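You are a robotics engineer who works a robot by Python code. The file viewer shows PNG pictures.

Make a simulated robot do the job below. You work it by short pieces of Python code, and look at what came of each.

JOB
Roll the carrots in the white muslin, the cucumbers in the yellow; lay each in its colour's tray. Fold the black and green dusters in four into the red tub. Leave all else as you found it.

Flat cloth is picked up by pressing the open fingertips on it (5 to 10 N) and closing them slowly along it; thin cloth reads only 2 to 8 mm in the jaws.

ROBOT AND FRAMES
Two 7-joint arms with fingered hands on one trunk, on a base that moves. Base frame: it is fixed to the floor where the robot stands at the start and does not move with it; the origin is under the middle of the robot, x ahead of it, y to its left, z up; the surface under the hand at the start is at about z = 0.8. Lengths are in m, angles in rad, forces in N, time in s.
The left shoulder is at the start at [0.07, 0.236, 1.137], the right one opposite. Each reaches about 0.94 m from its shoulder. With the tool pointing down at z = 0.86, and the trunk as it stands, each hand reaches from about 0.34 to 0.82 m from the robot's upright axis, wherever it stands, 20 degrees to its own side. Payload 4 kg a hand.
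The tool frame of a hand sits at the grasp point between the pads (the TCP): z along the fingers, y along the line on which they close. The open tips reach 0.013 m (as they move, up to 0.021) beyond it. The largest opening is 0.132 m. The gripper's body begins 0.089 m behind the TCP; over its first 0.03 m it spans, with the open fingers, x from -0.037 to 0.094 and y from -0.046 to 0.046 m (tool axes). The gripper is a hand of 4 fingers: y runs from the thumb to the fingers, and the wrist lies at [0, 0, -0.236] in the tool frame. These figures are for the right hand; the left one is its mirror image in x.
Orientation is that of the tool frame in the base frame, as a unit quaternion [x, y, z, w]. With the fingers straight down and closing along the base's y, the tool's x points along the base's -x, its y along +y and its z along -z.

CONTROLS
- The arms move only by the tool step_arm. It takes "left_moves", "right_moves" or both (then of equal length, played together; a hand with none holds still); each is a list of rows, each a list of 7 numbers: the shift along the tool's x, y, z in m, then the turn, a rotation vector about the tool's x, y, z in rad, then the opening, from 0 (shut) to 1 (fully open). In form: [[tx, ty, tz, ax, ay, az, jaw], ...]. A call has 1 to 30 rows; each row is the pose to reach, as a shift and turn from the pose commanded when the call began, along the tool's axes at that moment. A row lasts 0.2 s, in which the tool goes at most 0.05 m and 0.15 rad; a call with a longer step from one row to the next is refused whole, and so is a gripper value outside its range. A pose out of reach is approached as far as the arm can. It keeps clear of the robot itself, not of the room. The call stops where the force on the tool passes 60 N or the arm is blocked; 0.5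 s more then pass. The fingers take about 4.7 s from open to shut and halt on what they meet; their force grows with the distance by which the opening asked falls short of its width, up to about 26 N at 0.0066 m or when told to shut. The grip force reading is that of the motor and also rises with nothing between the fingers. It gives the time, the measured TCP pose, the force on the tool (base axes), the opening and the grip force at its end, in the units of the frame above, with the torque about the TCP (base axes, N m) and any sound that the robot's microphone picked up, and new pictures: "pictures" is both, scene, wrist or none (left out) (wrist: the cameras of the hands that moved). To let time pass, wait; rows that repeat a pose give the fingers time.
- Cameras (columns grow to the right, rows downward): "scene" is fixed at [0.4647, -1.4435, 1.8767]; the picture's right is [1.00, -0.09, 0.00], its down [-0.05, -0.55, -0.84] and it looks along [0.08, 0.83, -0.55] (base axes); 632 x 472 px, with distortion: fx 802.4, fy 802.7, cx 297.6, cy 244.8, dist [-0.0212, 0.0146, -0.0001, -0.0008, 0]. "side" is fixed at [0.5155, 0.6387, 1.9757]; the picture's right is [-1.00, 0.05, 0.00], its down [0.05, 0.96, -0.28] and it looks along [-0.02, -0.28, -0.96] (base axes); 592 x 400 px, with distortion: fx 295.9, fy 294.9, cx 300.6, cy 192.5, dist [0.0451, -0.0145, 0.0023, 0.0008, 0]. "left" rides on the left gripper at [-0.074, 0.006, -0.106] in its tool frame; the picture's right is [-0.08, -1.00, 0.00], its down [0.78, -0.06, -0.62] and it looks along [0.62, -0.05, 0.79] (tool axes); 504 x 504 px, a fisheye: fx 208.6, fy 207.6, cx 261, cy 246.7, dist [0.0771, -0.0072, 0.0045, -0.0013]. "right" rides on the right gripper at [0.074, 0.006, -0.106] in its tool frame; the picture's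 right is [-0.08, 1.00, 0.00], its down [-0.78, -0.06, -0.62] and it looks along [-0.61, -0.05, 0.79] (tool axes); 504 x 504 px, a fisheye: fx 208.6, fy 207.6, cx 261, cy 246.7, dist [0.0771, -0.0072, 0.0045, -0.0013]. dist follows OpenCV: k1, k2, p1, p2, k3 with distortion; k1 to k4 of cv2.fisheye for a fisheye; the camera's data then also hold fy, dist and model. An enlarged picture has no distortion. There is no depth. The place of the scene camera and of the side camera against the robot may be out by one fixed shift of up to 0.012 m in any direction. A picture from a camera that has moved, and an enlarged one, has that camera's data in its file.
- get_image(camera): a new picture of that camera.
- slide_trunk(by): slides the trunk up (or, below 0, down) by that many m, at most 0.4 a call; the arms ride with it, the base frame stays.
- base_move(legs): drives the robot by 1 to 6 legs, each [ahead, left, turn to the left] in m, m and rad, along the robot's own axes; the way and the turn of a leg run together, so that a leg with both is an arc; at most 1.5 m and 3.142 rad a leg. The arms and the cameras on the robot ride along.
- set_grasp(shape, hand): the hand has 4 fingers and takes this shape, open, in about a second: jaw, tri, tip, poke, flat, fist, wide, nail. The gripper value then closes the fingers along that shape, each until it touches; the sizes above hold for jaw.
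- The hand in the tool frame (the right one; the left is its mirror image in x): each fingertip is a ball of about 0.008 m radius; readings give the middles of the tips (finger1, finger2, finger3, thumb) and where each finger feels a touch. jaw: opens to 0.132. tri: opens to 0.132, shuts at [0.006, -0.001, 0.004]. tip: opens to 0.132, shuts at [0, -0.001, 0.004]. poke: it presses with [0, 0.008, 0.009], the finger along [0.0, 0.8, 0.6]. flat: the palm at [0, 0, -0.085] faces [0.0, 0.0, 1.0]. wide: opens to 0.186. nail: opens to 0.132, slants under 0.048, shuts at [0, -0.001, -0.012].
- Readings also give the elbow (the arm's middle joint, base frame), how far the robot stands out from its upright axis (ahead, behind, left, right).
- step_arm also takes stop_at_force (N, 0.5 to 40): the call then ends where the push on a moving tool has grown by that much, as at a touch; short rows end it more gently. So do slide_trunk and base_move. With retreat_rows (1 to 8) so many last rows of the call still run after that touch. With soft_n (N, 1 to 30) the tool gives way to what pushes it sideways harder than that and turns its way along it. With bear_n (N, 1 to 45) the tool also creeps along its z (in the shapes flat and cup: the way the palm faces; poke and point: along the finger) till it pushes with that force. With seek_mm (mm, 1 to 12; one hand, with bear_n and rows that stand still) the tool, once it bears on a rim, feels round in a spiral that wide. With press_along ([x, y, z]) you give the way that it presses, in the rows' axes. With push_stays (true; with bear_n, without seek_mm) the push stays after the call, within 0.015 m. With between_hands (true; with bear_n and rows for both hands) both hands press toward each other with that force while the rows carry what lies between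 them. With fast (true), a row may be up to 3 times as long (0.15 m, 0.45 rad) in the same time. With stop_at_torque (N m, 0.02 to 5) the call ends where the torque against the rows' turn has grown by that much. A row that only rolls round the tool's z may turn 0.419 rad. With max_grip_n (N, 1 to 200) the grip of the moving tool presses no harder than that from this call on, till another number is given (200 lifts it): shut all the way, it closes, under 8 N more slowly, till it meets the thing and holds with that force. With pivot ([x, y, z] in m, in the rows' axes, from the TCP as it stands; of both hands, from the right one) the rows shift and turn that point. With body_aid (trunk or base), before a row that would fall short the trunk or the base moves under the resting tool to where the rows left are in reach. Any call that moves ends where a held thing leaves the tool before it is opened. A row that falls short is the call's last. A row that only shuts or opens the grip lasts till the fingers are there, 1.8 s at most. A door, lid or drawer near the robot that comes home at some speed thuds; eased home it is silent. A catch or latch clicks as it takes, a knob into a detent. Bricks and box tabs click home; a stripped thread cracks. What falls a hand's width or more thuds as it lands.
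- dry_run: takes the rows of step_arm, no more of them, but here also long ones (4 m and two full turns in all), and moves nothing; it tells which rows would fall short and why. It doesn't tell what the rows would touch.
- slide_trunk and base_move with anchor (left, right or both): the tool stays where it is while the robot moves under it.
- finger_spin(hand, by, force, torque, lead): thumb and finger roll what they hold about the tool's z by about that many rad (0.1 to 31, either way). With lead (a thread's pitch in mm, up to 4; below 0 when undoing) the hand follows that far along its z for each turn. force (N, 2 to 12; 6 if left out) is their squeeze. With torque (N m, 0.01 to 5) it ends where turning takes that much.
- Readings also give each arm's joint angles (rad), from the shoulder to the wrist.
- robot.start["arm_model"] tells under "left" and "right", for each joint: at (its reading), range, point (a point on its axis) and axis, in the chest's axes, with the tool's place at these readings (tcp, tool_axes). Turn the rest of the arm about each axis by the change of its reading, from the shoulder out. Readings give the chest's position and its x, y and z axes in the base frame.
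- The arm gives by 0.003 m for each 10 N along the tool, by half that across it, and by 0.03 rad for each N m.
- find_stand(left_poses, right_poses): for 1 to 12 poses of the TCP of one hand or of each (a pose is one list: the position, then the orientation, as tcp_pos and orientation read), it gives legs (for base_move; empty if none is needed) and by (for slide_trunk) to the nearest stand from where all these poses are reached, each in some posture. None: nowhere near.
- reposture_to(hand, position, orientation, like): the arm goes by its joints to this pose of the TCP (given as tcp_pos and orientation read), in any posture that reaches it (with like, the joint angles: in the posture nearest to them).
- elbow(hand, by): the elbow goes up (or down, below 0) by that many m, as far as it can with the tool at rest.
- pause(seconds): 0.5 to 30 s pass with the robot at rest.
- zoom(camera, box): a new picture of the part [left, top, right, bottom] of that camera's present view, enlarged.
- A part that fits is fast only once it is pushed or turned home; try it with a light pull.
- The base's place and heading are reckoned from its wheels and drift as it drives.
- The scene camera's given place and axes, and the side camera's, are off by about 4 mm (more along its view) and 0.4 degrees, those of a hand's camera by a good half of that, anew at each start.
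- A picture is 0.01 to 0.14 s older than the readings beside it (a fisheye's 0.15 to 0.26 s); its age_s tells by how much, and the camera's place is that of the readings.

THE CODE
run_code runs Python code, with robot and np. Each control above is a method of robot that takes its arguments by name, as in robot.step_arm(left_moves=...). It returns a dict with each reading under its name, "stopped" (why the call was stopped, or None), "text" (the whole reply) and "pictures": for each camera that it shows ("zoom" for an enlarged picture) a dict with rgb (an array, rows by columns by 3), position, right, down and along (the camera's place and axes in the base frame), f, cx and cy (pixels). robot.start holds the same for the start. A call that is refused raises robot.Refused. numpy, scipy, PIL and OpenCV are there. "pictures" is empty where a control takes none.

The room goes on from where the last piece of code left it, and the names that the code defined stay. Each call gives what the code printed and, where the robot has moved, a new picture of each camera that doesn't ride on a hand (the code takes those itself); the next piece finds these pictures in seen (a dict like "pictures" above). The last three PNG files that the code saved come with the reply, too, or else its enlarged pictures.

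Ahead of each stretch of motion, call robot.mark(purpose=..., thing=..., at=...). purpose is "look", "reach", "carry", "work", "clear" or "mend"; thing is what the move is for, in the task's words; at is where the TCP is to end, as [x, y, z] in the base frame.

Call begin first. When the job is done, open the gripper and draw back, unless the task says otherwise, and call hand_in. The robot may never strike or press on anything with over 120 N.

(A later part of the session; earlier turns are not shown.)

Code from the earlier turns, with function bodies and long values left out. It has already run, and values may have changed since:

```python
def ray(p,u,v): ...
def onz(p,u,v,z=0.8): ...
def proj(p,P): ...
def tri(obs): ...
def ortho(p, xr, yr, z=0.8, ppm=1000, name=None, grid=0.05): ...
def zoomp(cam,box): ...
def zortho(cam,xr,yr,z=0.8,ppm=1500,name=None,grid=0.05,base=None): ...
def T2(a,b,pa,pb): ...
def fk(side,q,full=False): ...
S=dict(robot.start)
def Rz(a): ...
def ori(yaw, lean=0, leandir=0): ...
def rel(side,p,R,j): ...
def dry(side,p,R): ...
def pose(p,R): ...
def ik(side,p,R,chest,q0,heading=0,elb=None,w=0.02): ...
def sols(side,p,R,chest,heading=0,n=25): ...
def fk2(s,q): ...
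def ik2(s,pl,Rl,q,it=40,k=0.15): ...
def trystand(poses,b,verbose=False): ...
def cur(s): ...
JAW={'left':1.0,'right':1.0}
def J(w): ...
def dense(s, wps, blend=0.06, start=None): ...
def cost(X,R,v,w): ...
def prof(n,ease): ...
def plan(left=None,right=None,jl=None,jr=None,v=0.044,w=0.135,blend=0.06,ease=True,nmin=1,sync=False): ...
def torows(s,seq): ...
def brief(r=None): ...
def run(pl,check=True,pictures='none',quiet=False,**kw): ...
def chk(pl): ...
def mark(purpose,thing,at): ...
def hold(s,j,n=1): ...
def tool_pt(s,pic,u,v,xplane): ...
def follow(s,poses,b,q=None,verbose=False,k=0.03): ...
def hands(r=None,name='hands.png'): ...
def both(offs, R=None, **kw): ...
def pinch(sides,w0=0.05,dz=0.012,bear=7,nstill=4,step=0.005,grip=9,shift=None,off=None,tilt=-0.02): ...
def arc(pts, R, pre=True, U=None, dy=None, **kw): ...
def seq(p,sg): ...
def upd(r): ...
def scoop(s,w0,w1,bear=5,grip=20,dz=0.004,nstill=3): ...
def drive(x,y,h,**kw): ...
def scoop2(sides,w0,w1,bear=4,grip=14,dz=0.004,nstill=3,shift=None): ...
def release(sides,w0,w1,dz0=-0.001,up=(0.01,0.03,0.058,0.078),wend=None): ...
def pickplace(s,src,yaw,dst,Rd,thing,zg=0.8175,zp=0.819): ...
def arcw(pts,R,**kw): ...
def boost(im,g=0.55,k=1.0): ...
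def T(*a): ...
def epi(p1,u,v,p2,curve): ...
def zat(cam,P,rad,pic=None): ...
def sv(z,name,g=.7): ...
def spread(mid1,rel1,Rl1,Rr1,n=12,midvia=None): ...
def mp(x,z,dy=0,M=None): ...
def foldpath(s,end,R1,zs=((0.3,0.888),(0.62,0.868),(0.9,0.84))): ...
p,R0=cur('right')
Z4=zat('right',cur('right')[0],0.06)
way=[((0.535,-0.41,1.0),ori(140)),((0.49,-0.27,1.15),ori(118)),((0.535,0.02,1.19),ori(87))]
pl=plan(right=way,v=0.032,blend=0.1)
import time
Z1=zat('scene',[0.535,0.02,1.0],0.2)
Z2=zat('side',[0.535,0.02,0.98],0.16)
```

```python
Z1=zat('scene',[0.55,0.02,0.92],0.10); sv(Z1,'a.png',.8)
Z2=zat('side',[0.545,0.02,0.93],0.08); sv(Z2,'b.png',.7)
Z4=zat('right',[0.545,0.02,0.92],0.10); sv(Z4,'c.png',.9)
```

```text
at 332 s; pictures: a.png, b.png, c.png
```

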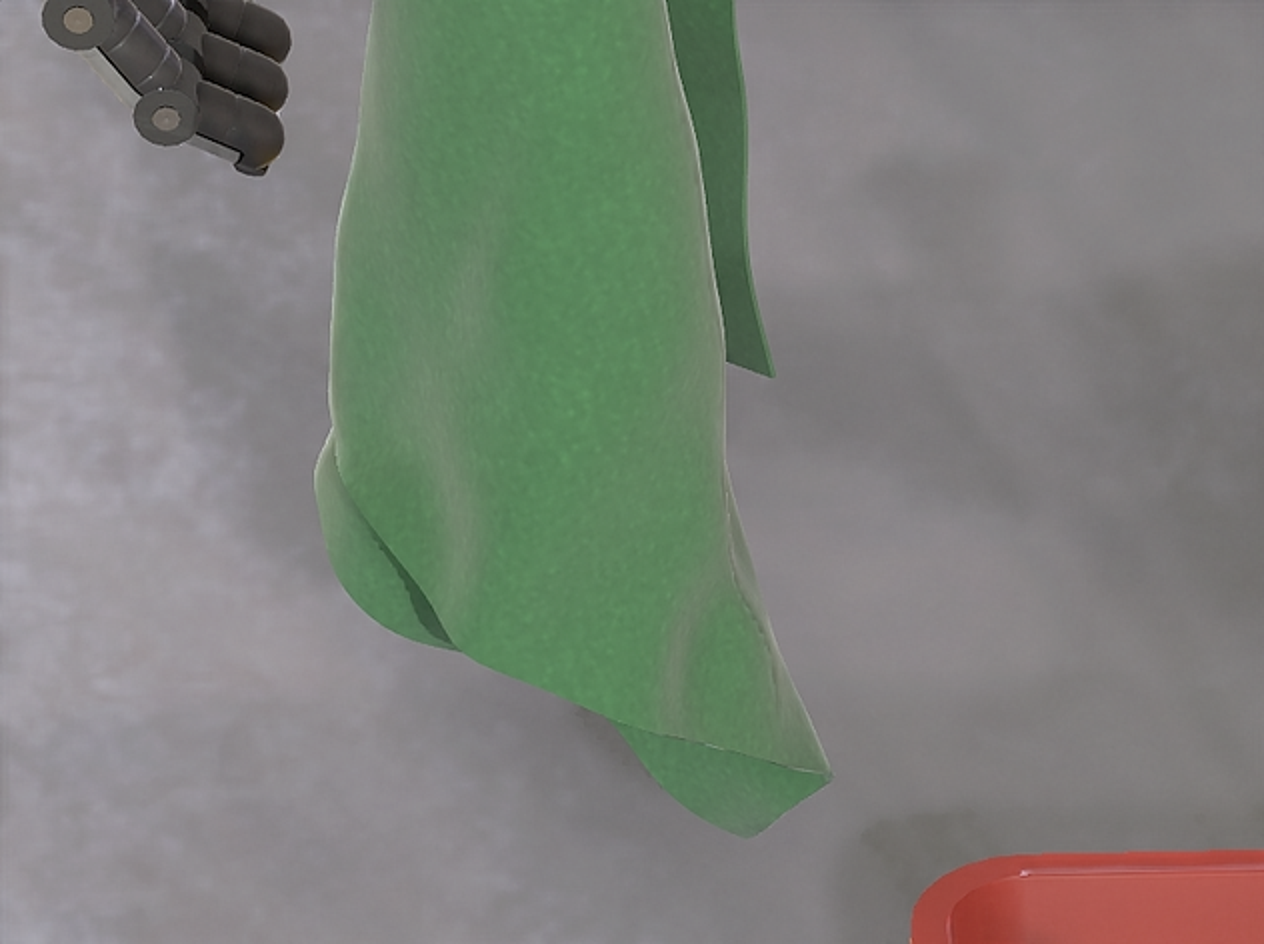

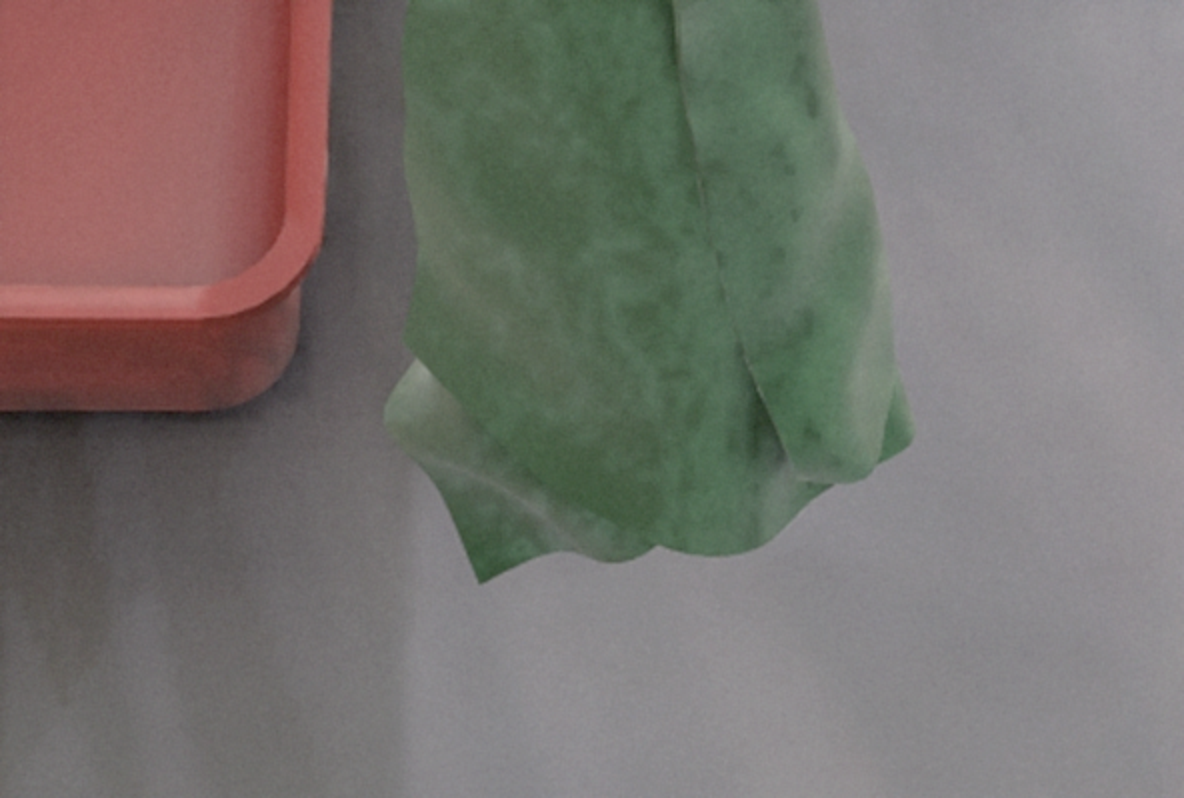

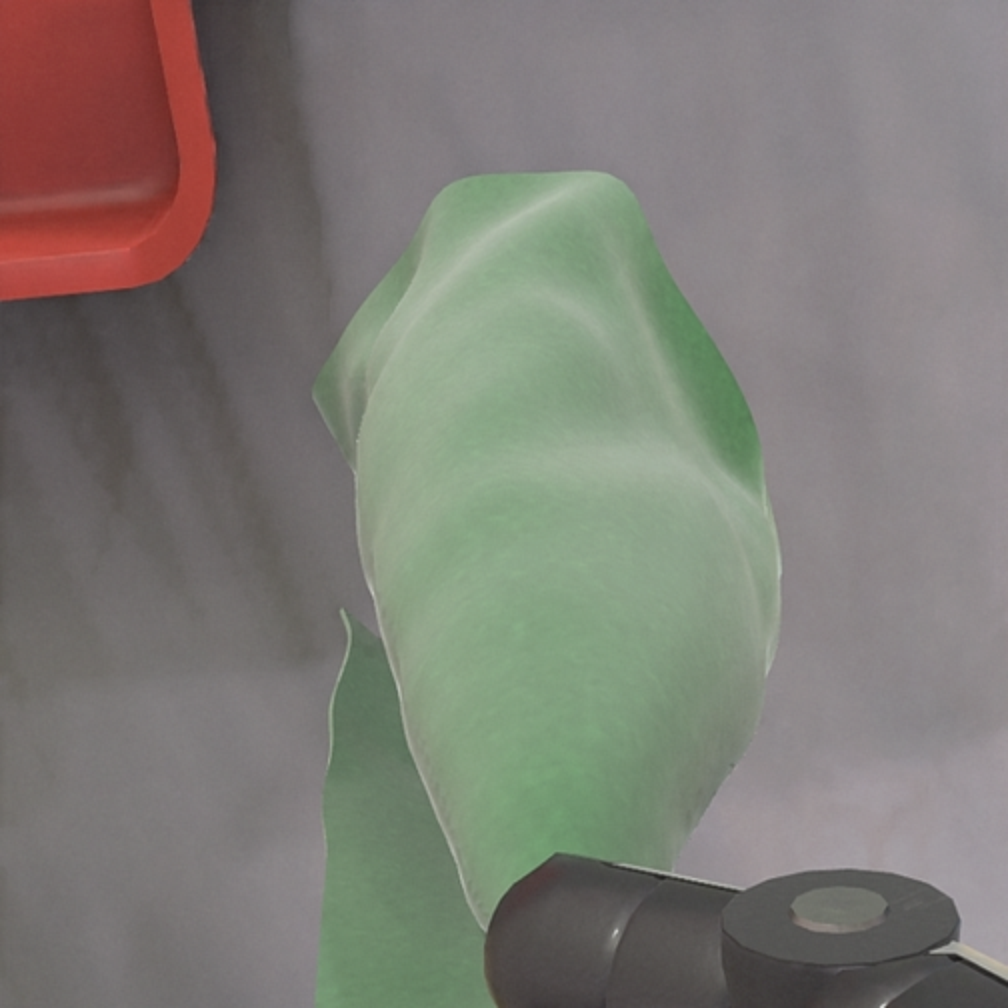

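```python
print('G2',T((Z1,774,377),(Z2,405,340)),T((Z1,774,377),(Z4,342,609)),T((Z2,405,340),(Z4,342,609)),sep='\n')
print('G3',T((Z1,750,838),(Z2,480,583)), T((Z1,832,777),(Z2,384,415)),T((Z1,832,777),(Z4,313,397)))
up=[(405,340),(419,250),(404,160),(405,0)]
for u,v in[(750,270),(747,130),(735,10)]: print((u,v),epi(Z1,u,v,Z2,up))
bot=[(405,340),(450,395),(500,450),(580,505),(660,545)]
for u,v in[(750,369),(728,361)]: print((u,v),epi(Z1,u,v,Z2,bot))
print(epi(Z4,378,638,Z2,bot))
Z5=zat('scene',[0.54,0.02,1.15],0.06); sv(Z5,'a.png',.8)
Z6=zat('side',[0.54,0.02,1.14],0.07); sv(Z6,'b.png',.7)
Z7=zat('right',cur('right')[0],0.05); sv(Z7,'c.png',.7)
```

```text
G2
(array([0.58 , 0.015, 0.947]), [0.002051594766267065, 0.002051594766267094])
(array([0.58 , 0.016, 0.947]), [0.0018515765434057973, 0.001851576543405698])
(array([0.582, 0.015, 0.949]), [0.000275521697855391, 0.0002755216978552872])
G3 (array([0.574, 0.005, 0.835]), [0.002061005780331542, 0.0020610057803317674]) (array([ 0.59 , -0.017,  0.866]), [0.0024962025496616884, 0.0024962025496619456]) (array([ 0.59 , -0.016,  0.865]), [0.0021395962582964156, 0.0021395962582963935])
(750, 270) (array([0.575, 0.013, 0.975]), 0.002, array([418.985, 249.911]))
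(747, 130) (array([0.575, 0.028, 1.   ]), 0.0009, array([418.985, 249.911]))
(735, 10) (array([0.574, 0.041, 1.021]), 0.0009, array([418.985, 249.911]))
(750, 369) (array([0.574, 0.025, 0.943]), 0.0, array([452.686, 397.955]))
(728, 361) (array([0.57 , 0.03 , 0.942]), 0.0, array([476.248, 423.873]))
(array([0.576, 0.023, 0.945]), 0.0, array([440.911, 383.891]))
at 332 s; pictures: a.png, b.png, c.png
```

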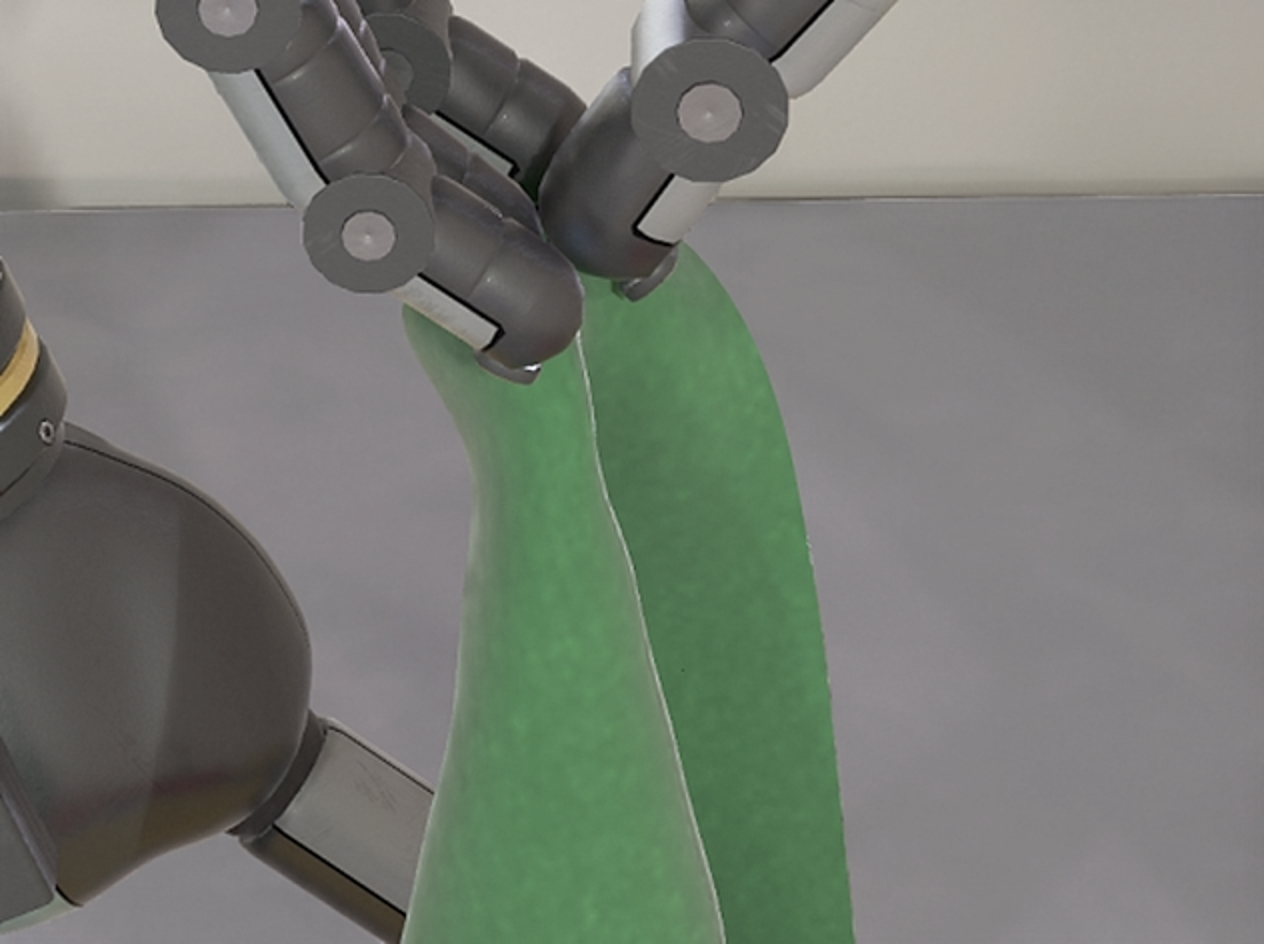

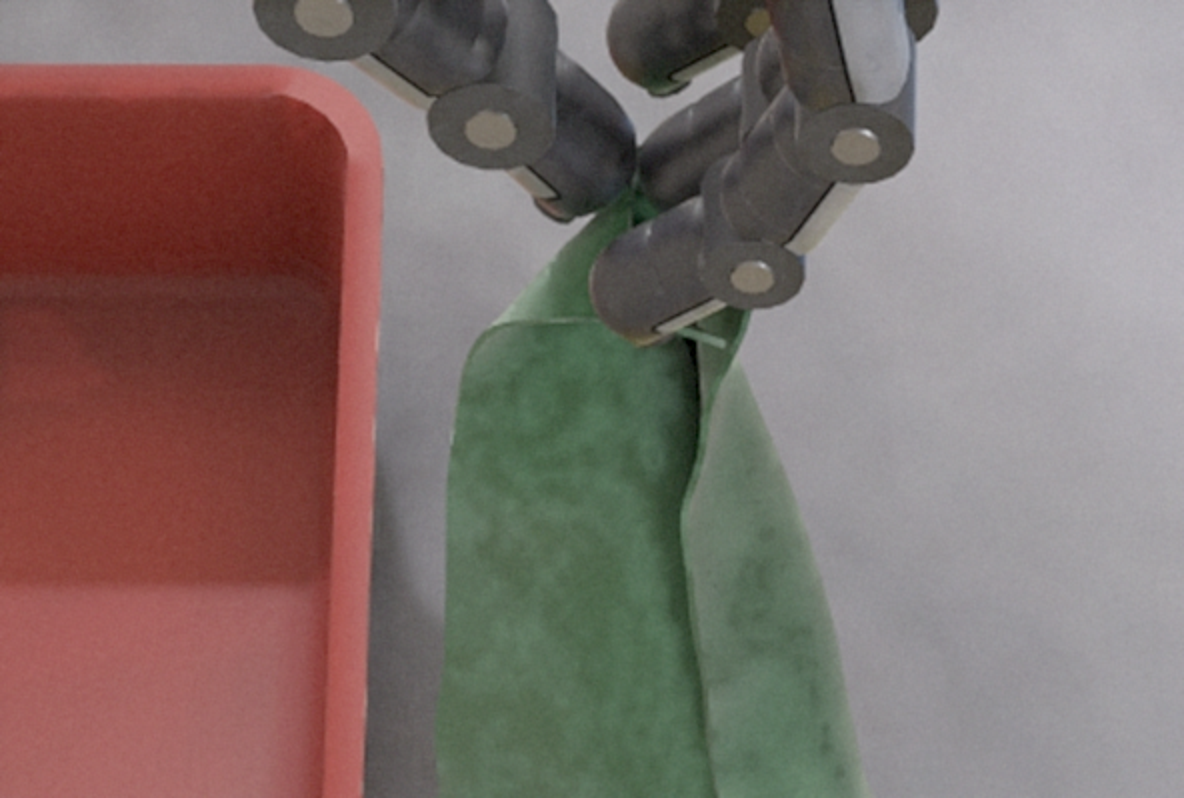

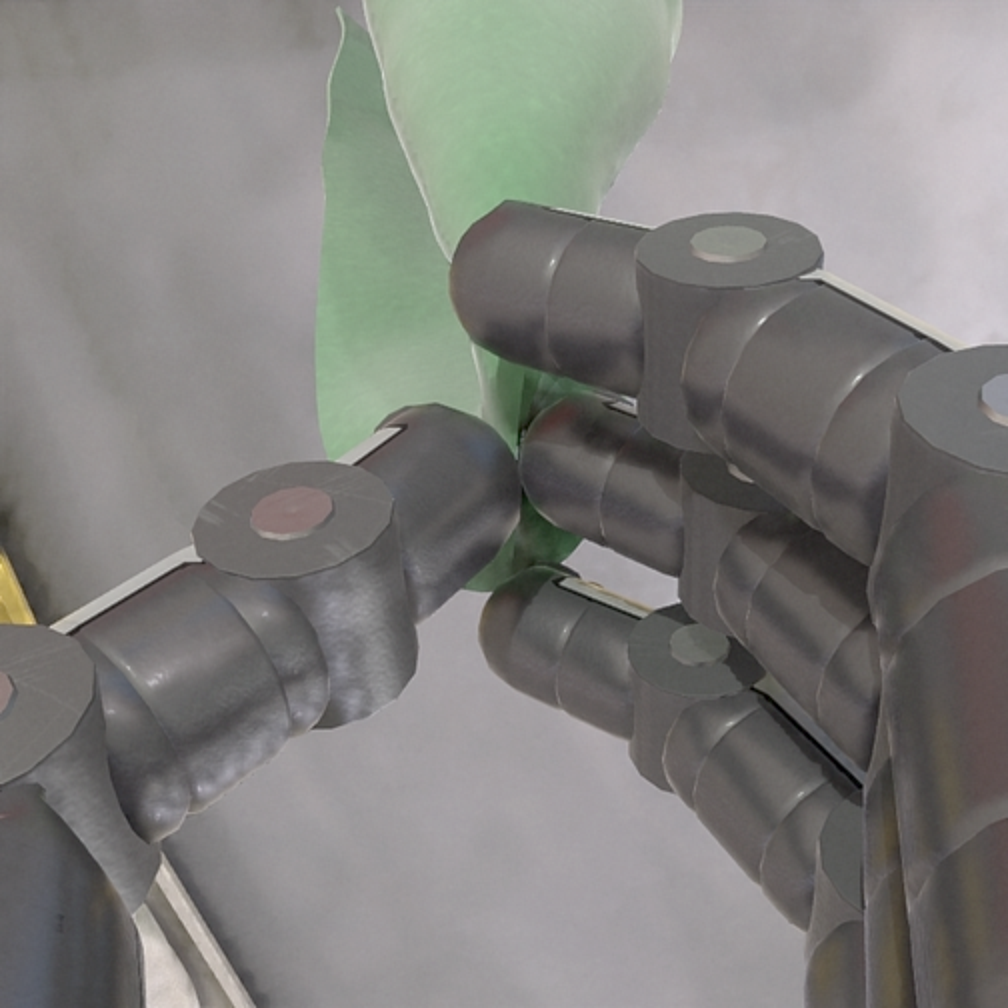

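```python
mark('reach','green duster: second corner',[0.575,0.155,1.0])
RD=ori(55,48,-125)
j0=JAW['left']
pl=plan(right=[((0.53,0.035,1.19),ori(189))],left=[((0.55,0.25,0.95),ori(75,25,-80)),((0.578,0.16,1.005),RD)],jl=lambda f:j0+(J(0.03)-j0)*f,w=0.11,blend=0.06); print(len(pl['left']))
r=run(pl); print(S['right_fingertips'])
time.sleep(2.2)
H=hands()
Z1=zat('scene',[0.53,0.05,0.98],0.16); sv(Z1,'a.png',.8)
Z2=zat('side',[0.53,0.05,0.96],0.13); sv(Z2,'b.png',.7)
```

```text
18
t 336.1 stopped None base [0.1024, 0.1171, -0.05] chest z 1.347
  left [0.5774, 0.1595, 1.0058] F [0.8, 0.3, -0.1] open 0.0307 grip 0.2 elb [0.486, 0.5289, 1.3369] q [1.573, 0.672, -1.927, 1.602, -0.838, 0.752, -1.054]
  right [0.53, 0.0352, 1.1901] F [0.0, -0.7, -0.4] open 0.0021 grip 8.9 elb [0.394, -0.2189, 1.588] q [2.407, 0.333, -2.037, 2.063, -1.054, 0.609, -1.646]
[[0.0232, 0.0036, 0.0033], [-0.0002, 0.0103, 0.0059], [-0.0233, 0.0043, 0.0032], [0.0004, -0.0065, 0.0013]]
at 337 s; pictures: scene, side, hands.png, a.png, b.png
```

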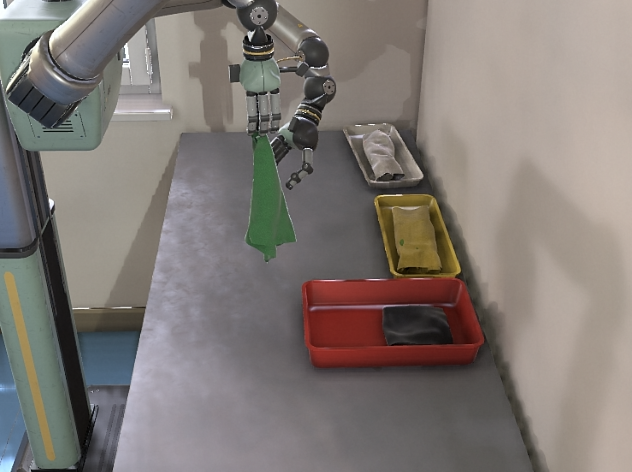

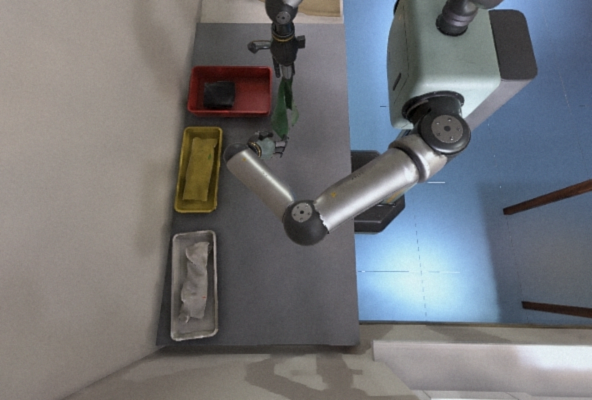

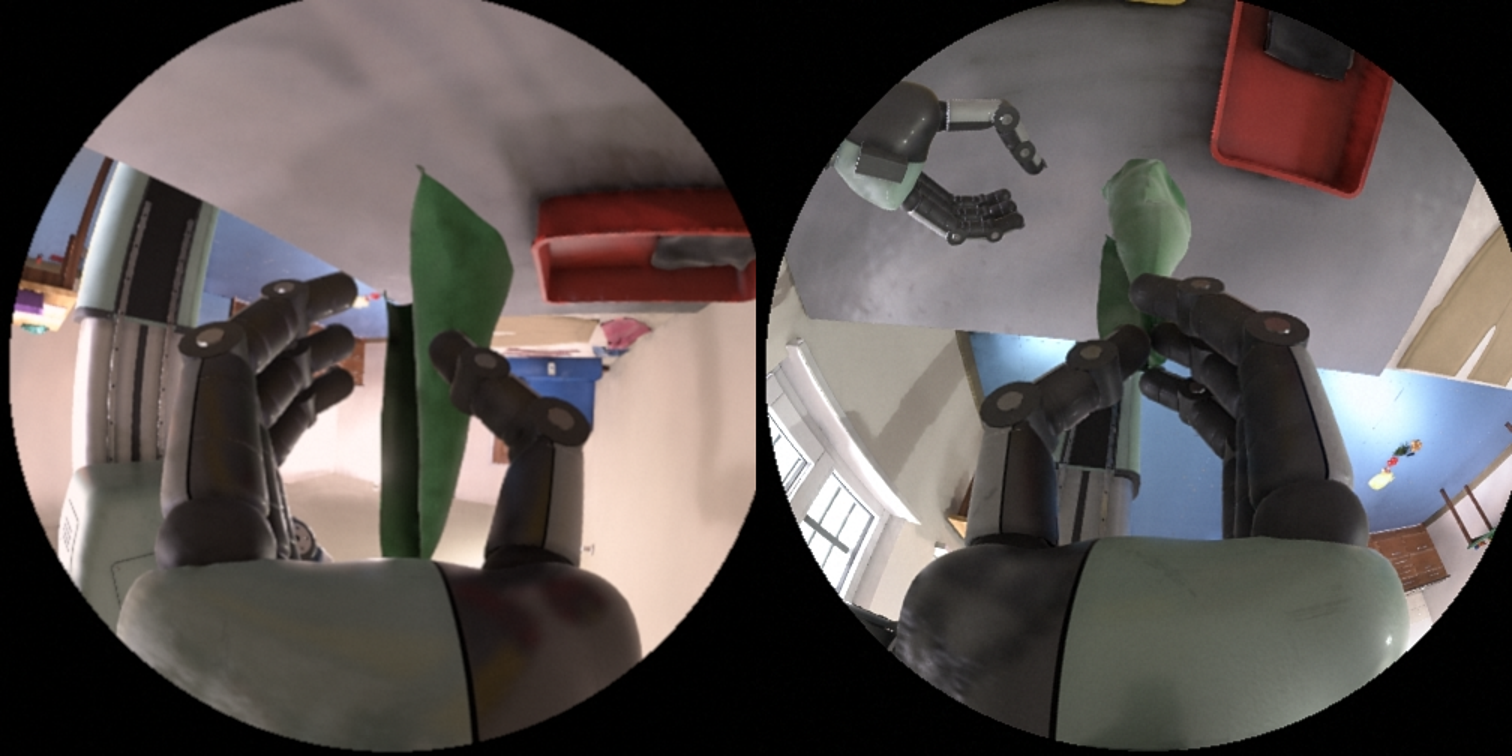

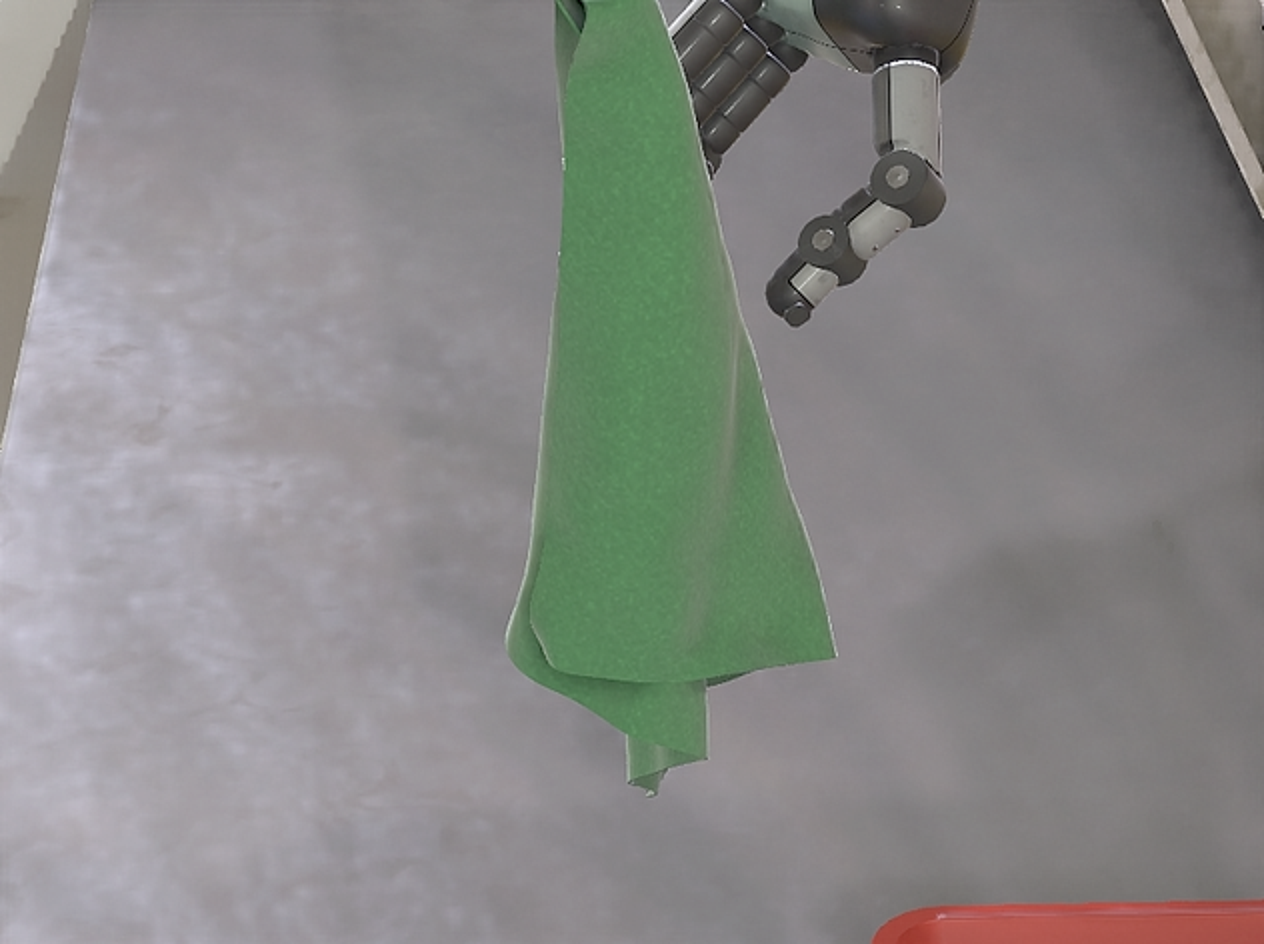

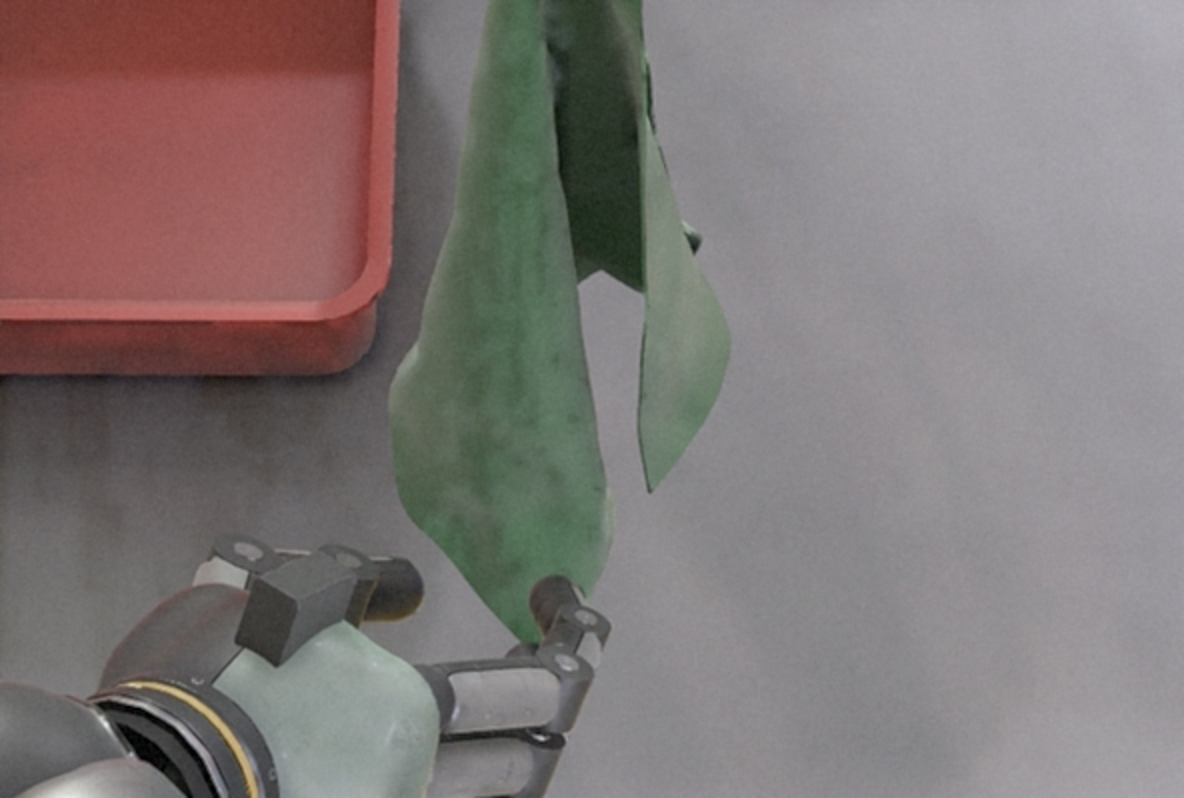

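```python
Z3=zat('left',[0.525,0.075,0.955],0.06); sv(Z3,'a.png',.6)
Z2=zat('side',[0.53,0.07,0.96],0.07); sv(Z2,'b.png',.7)
Z4=zat('right',[0.525,0.07,0.95],0.06); sv(Z4,'c.png',.8)
```

```text
at 337 s; pictures: a.png, b.png, c.png
```

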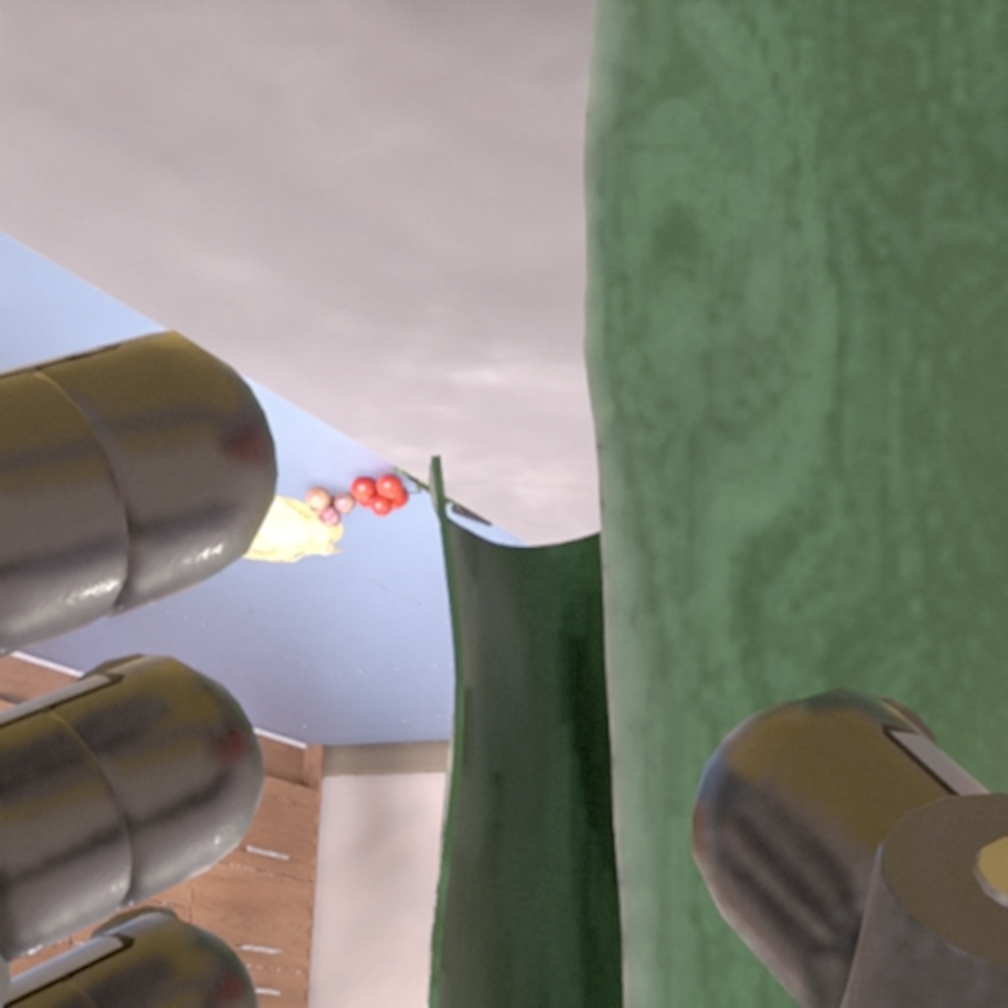

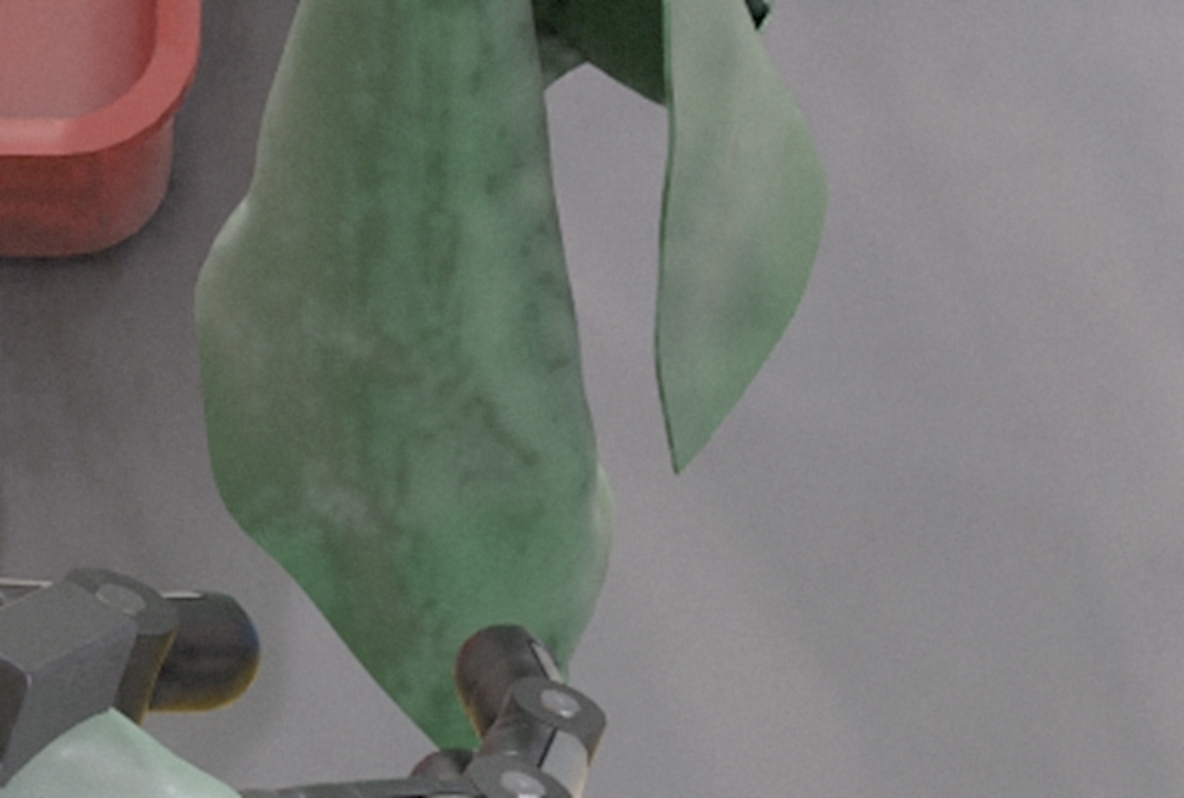

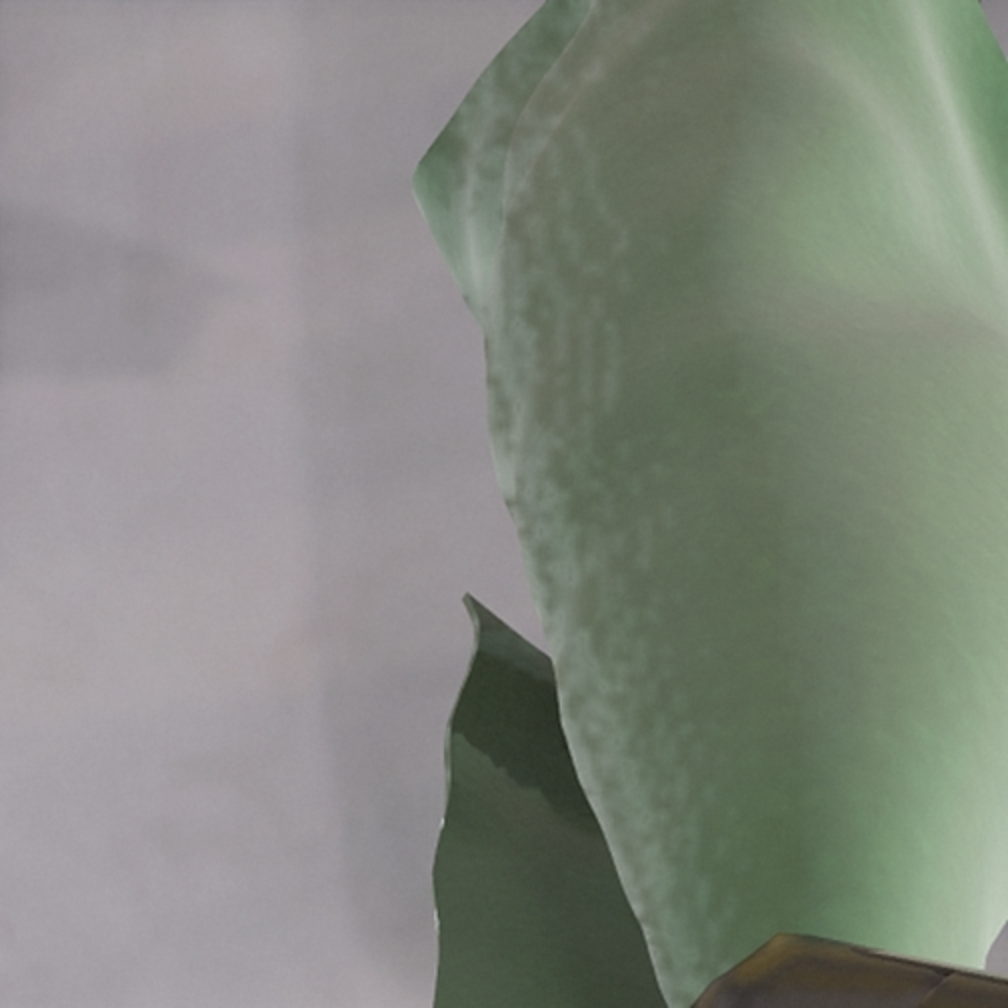

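```python
print('G2',T((Z3,436,457),(Z2,678,473)),T((Z3,436,457),(Z4,467,595)),T((Z2,678,473),(Z4,467,595)),sep='\n')
up=[(678,473),(657,370),(660,250),(671,130),(668,0)]
for u,v in[(450,580),(459,690),(442,860),(435,1000)]: print((u,v),epi(Z3,u,v,Z2,up))
bot=[(678,473),(740,395),(795,315),(827,200),(810,130),(760,35)]
for u,v in[(447,515),(480,538),(530,547),(595,535)]: print((u,v),epi(Z3,u,v,Z2,bot))
lobe=[(610,500),(595,440),(578,320),(555,200),(545,90),(533,0)]
for u,v in[(587,150),(598,430),(606,650),(622,950)]: print('lobe',(u,v),epi(Z3,u,v,Z2,lobe))
```

```text
G2
(array([0.516, 0.075, 0.944]), [0.0013547625852521263, 0.0013547625852520855])
(array([0.518, 0.08 , 0.945]), [0.00041542719546395476, 0.0004154271954638238])
(array([0.518, 0.079, 0.951]), [0.001767552796129068, 0.001767552796129])
(450, 580) (array([0.518, 0.075, 0.96 ]), 0.0, array([670.359, 435.524]))
(459, 690) (array([0.519, 0.074, 0.974]), 0.0, array([660.331, 386.337]))
(442, 860) (array([0.519, 0.075, 0.996]), 0.0, array([658.077, 326.926]))
(435, 1000) (array([0.518, 0.073, 1.014]), 0.0, array([659.69 , 262.405]))
(447, 515) (array([0.499, 0.048, 0.941]), 0.0, array([775.239, 343.744]))
(480, 538) (array([0.49 , 0.026, 0.938]), 0.0, array([815.685, 240.663]))
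(530, 547) (array([0.489, 0.008, 0.934]), 0.0001, array([817.57 , 161.171]))
(595, 535) (array([ 0.492, -0.008,  0.928]), 0.0, array([794.789, 101.099]))
lobe (587, 150) (array([0.527, 0.056, 0.897]), 0.0033, array([610., 500.]))
lobe (598, 430) (array([0.531, 0.062, 0.938]), 0.0, array([594.393, 435.716]))
lobe (606, 650) (array([0.532, 0.059, 0.966]), 0.0001, array([580.113, 334.918]))
lobe (622, 950) (array([0.535, 0.055, 1.005]), 0.0, array([554.522, 194.746]))
at 337 s; pictures: none, as the robot has not moved
```

```python
RD=ori(64,50,-116); dz_=RD.apply([0,0,1]); ny=RD.apply([0,1,0])
PD=np.array([0.508,0.063,0.962])-0.003*dz_
appr=np.array([-0.54*0.77,-0.84*0.77,-0.64])
mark('reach','green duster: second corner',list(PD))
pl=plan(left=[(PD-0.05*appr+0.004*ny,RD),(PD+0.004*ny,RD)],jl=lambda f:J(0.03+(0.024-0.03)*min(1,2*f)),v=0.02,blend=0.03); print(len(pl['left']))
r=run(pl)
Z3=zat('left',PD,0.05); sv(Z3,'a.png',.6)
Z2=zat('side',[0.53,0.07,0.96],0.07); sv(Z2,'b.png',.7)
```

```text
8
t 339.1 stopped None base [0.1024, 0.1171, -0.05] chest z 1.3475
  left [0.5059, 0.0665, 0.9633] F [0.5, 0.5, 0.2] open 0.0256 grip 0.0 elb [0.483, 0.5209, 1.278] q [1.361, 0.648, -1.836, 1.831, -0.63, 0.379, -0.78]
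  right [0.5298, 0.035, 1.1899] F [-0.1, -0.2, -0.2] open 0.0021 grip 9.0 elb [0.394, -0.2189, 1.588] q [2.405, 0.333, -2.039, 2.065, -1.054, 0.607, -1.644]
at 340 s; pictures: scene, side, a.png, b.png
```

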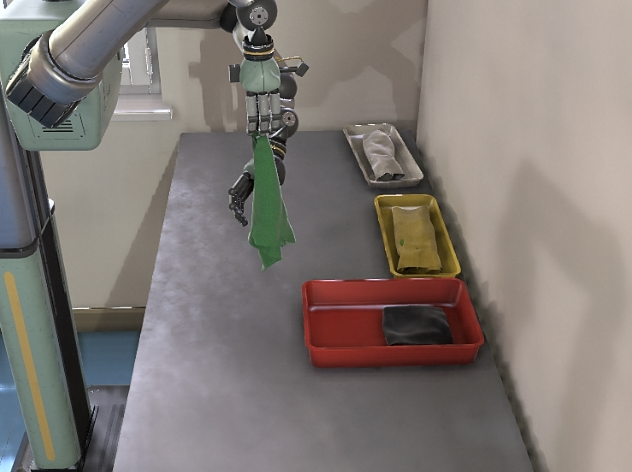

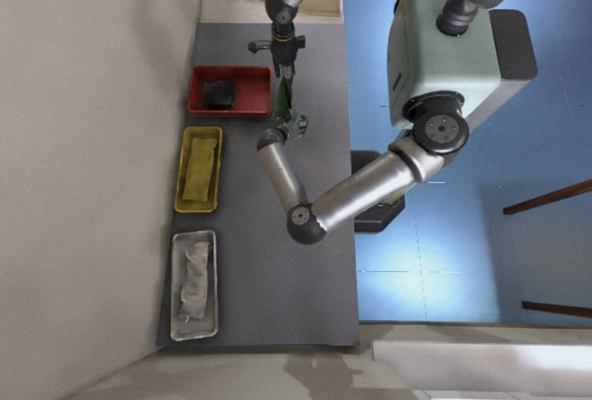

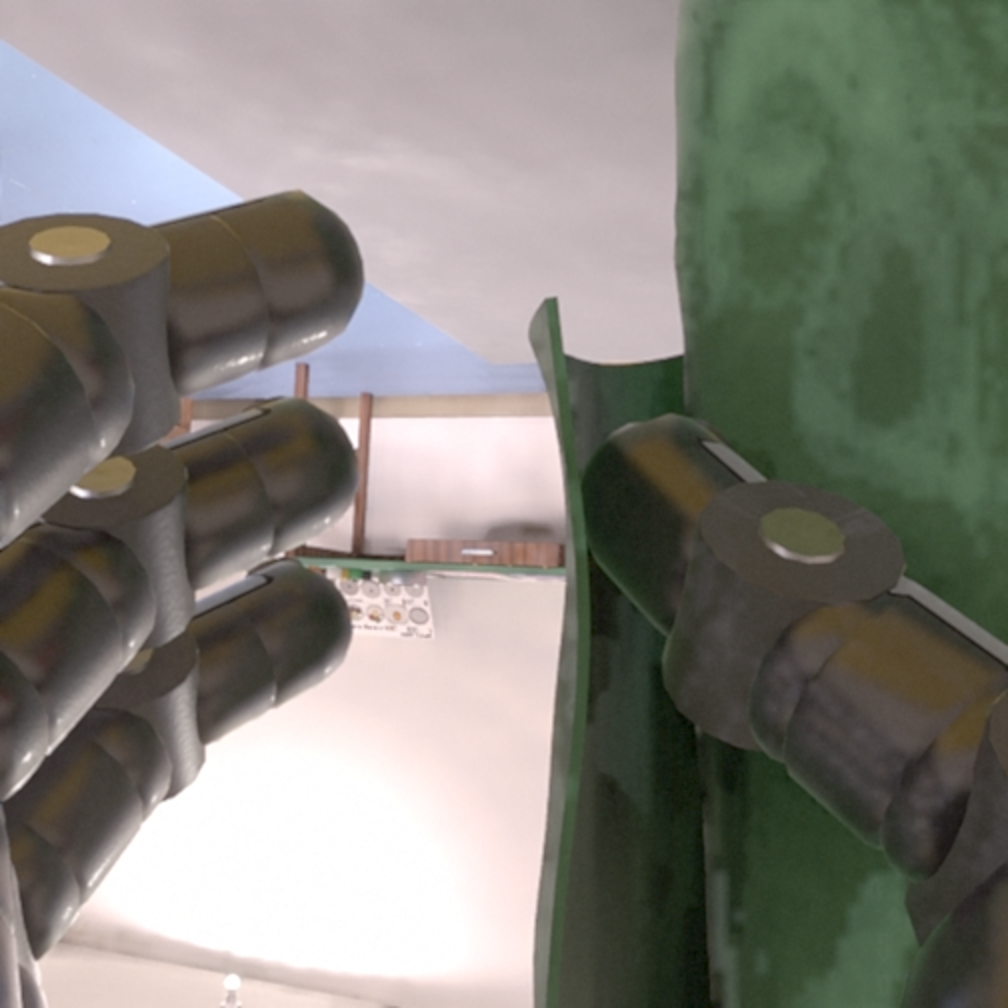

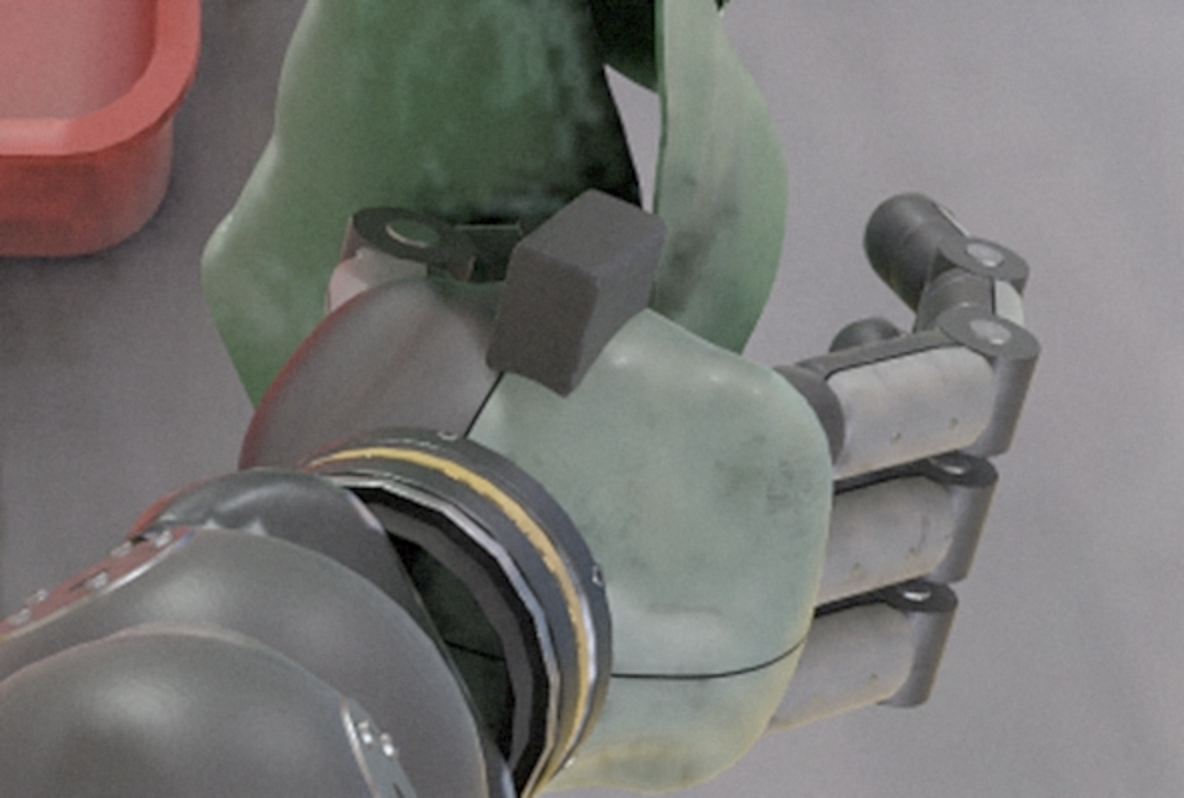

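```python
Z4=zat('right',[0.525,0.07,0.95],0.06); sv(Z4,'c.png',.7)
Z3=zat('left',PD,0.05); sv(Z3,'a.png',.6)
print(proj(Z3,[[0.517,0.077,0.944]])*2, proj(Z4,[[0.517,0.077,0.944],cur('left')[0]])*2)
```

```text
[[541.606 302.259]] [[488.186 605.6  ]
 [552.332 736.144]]
at 340 s; pictures: c.png, a.png
```

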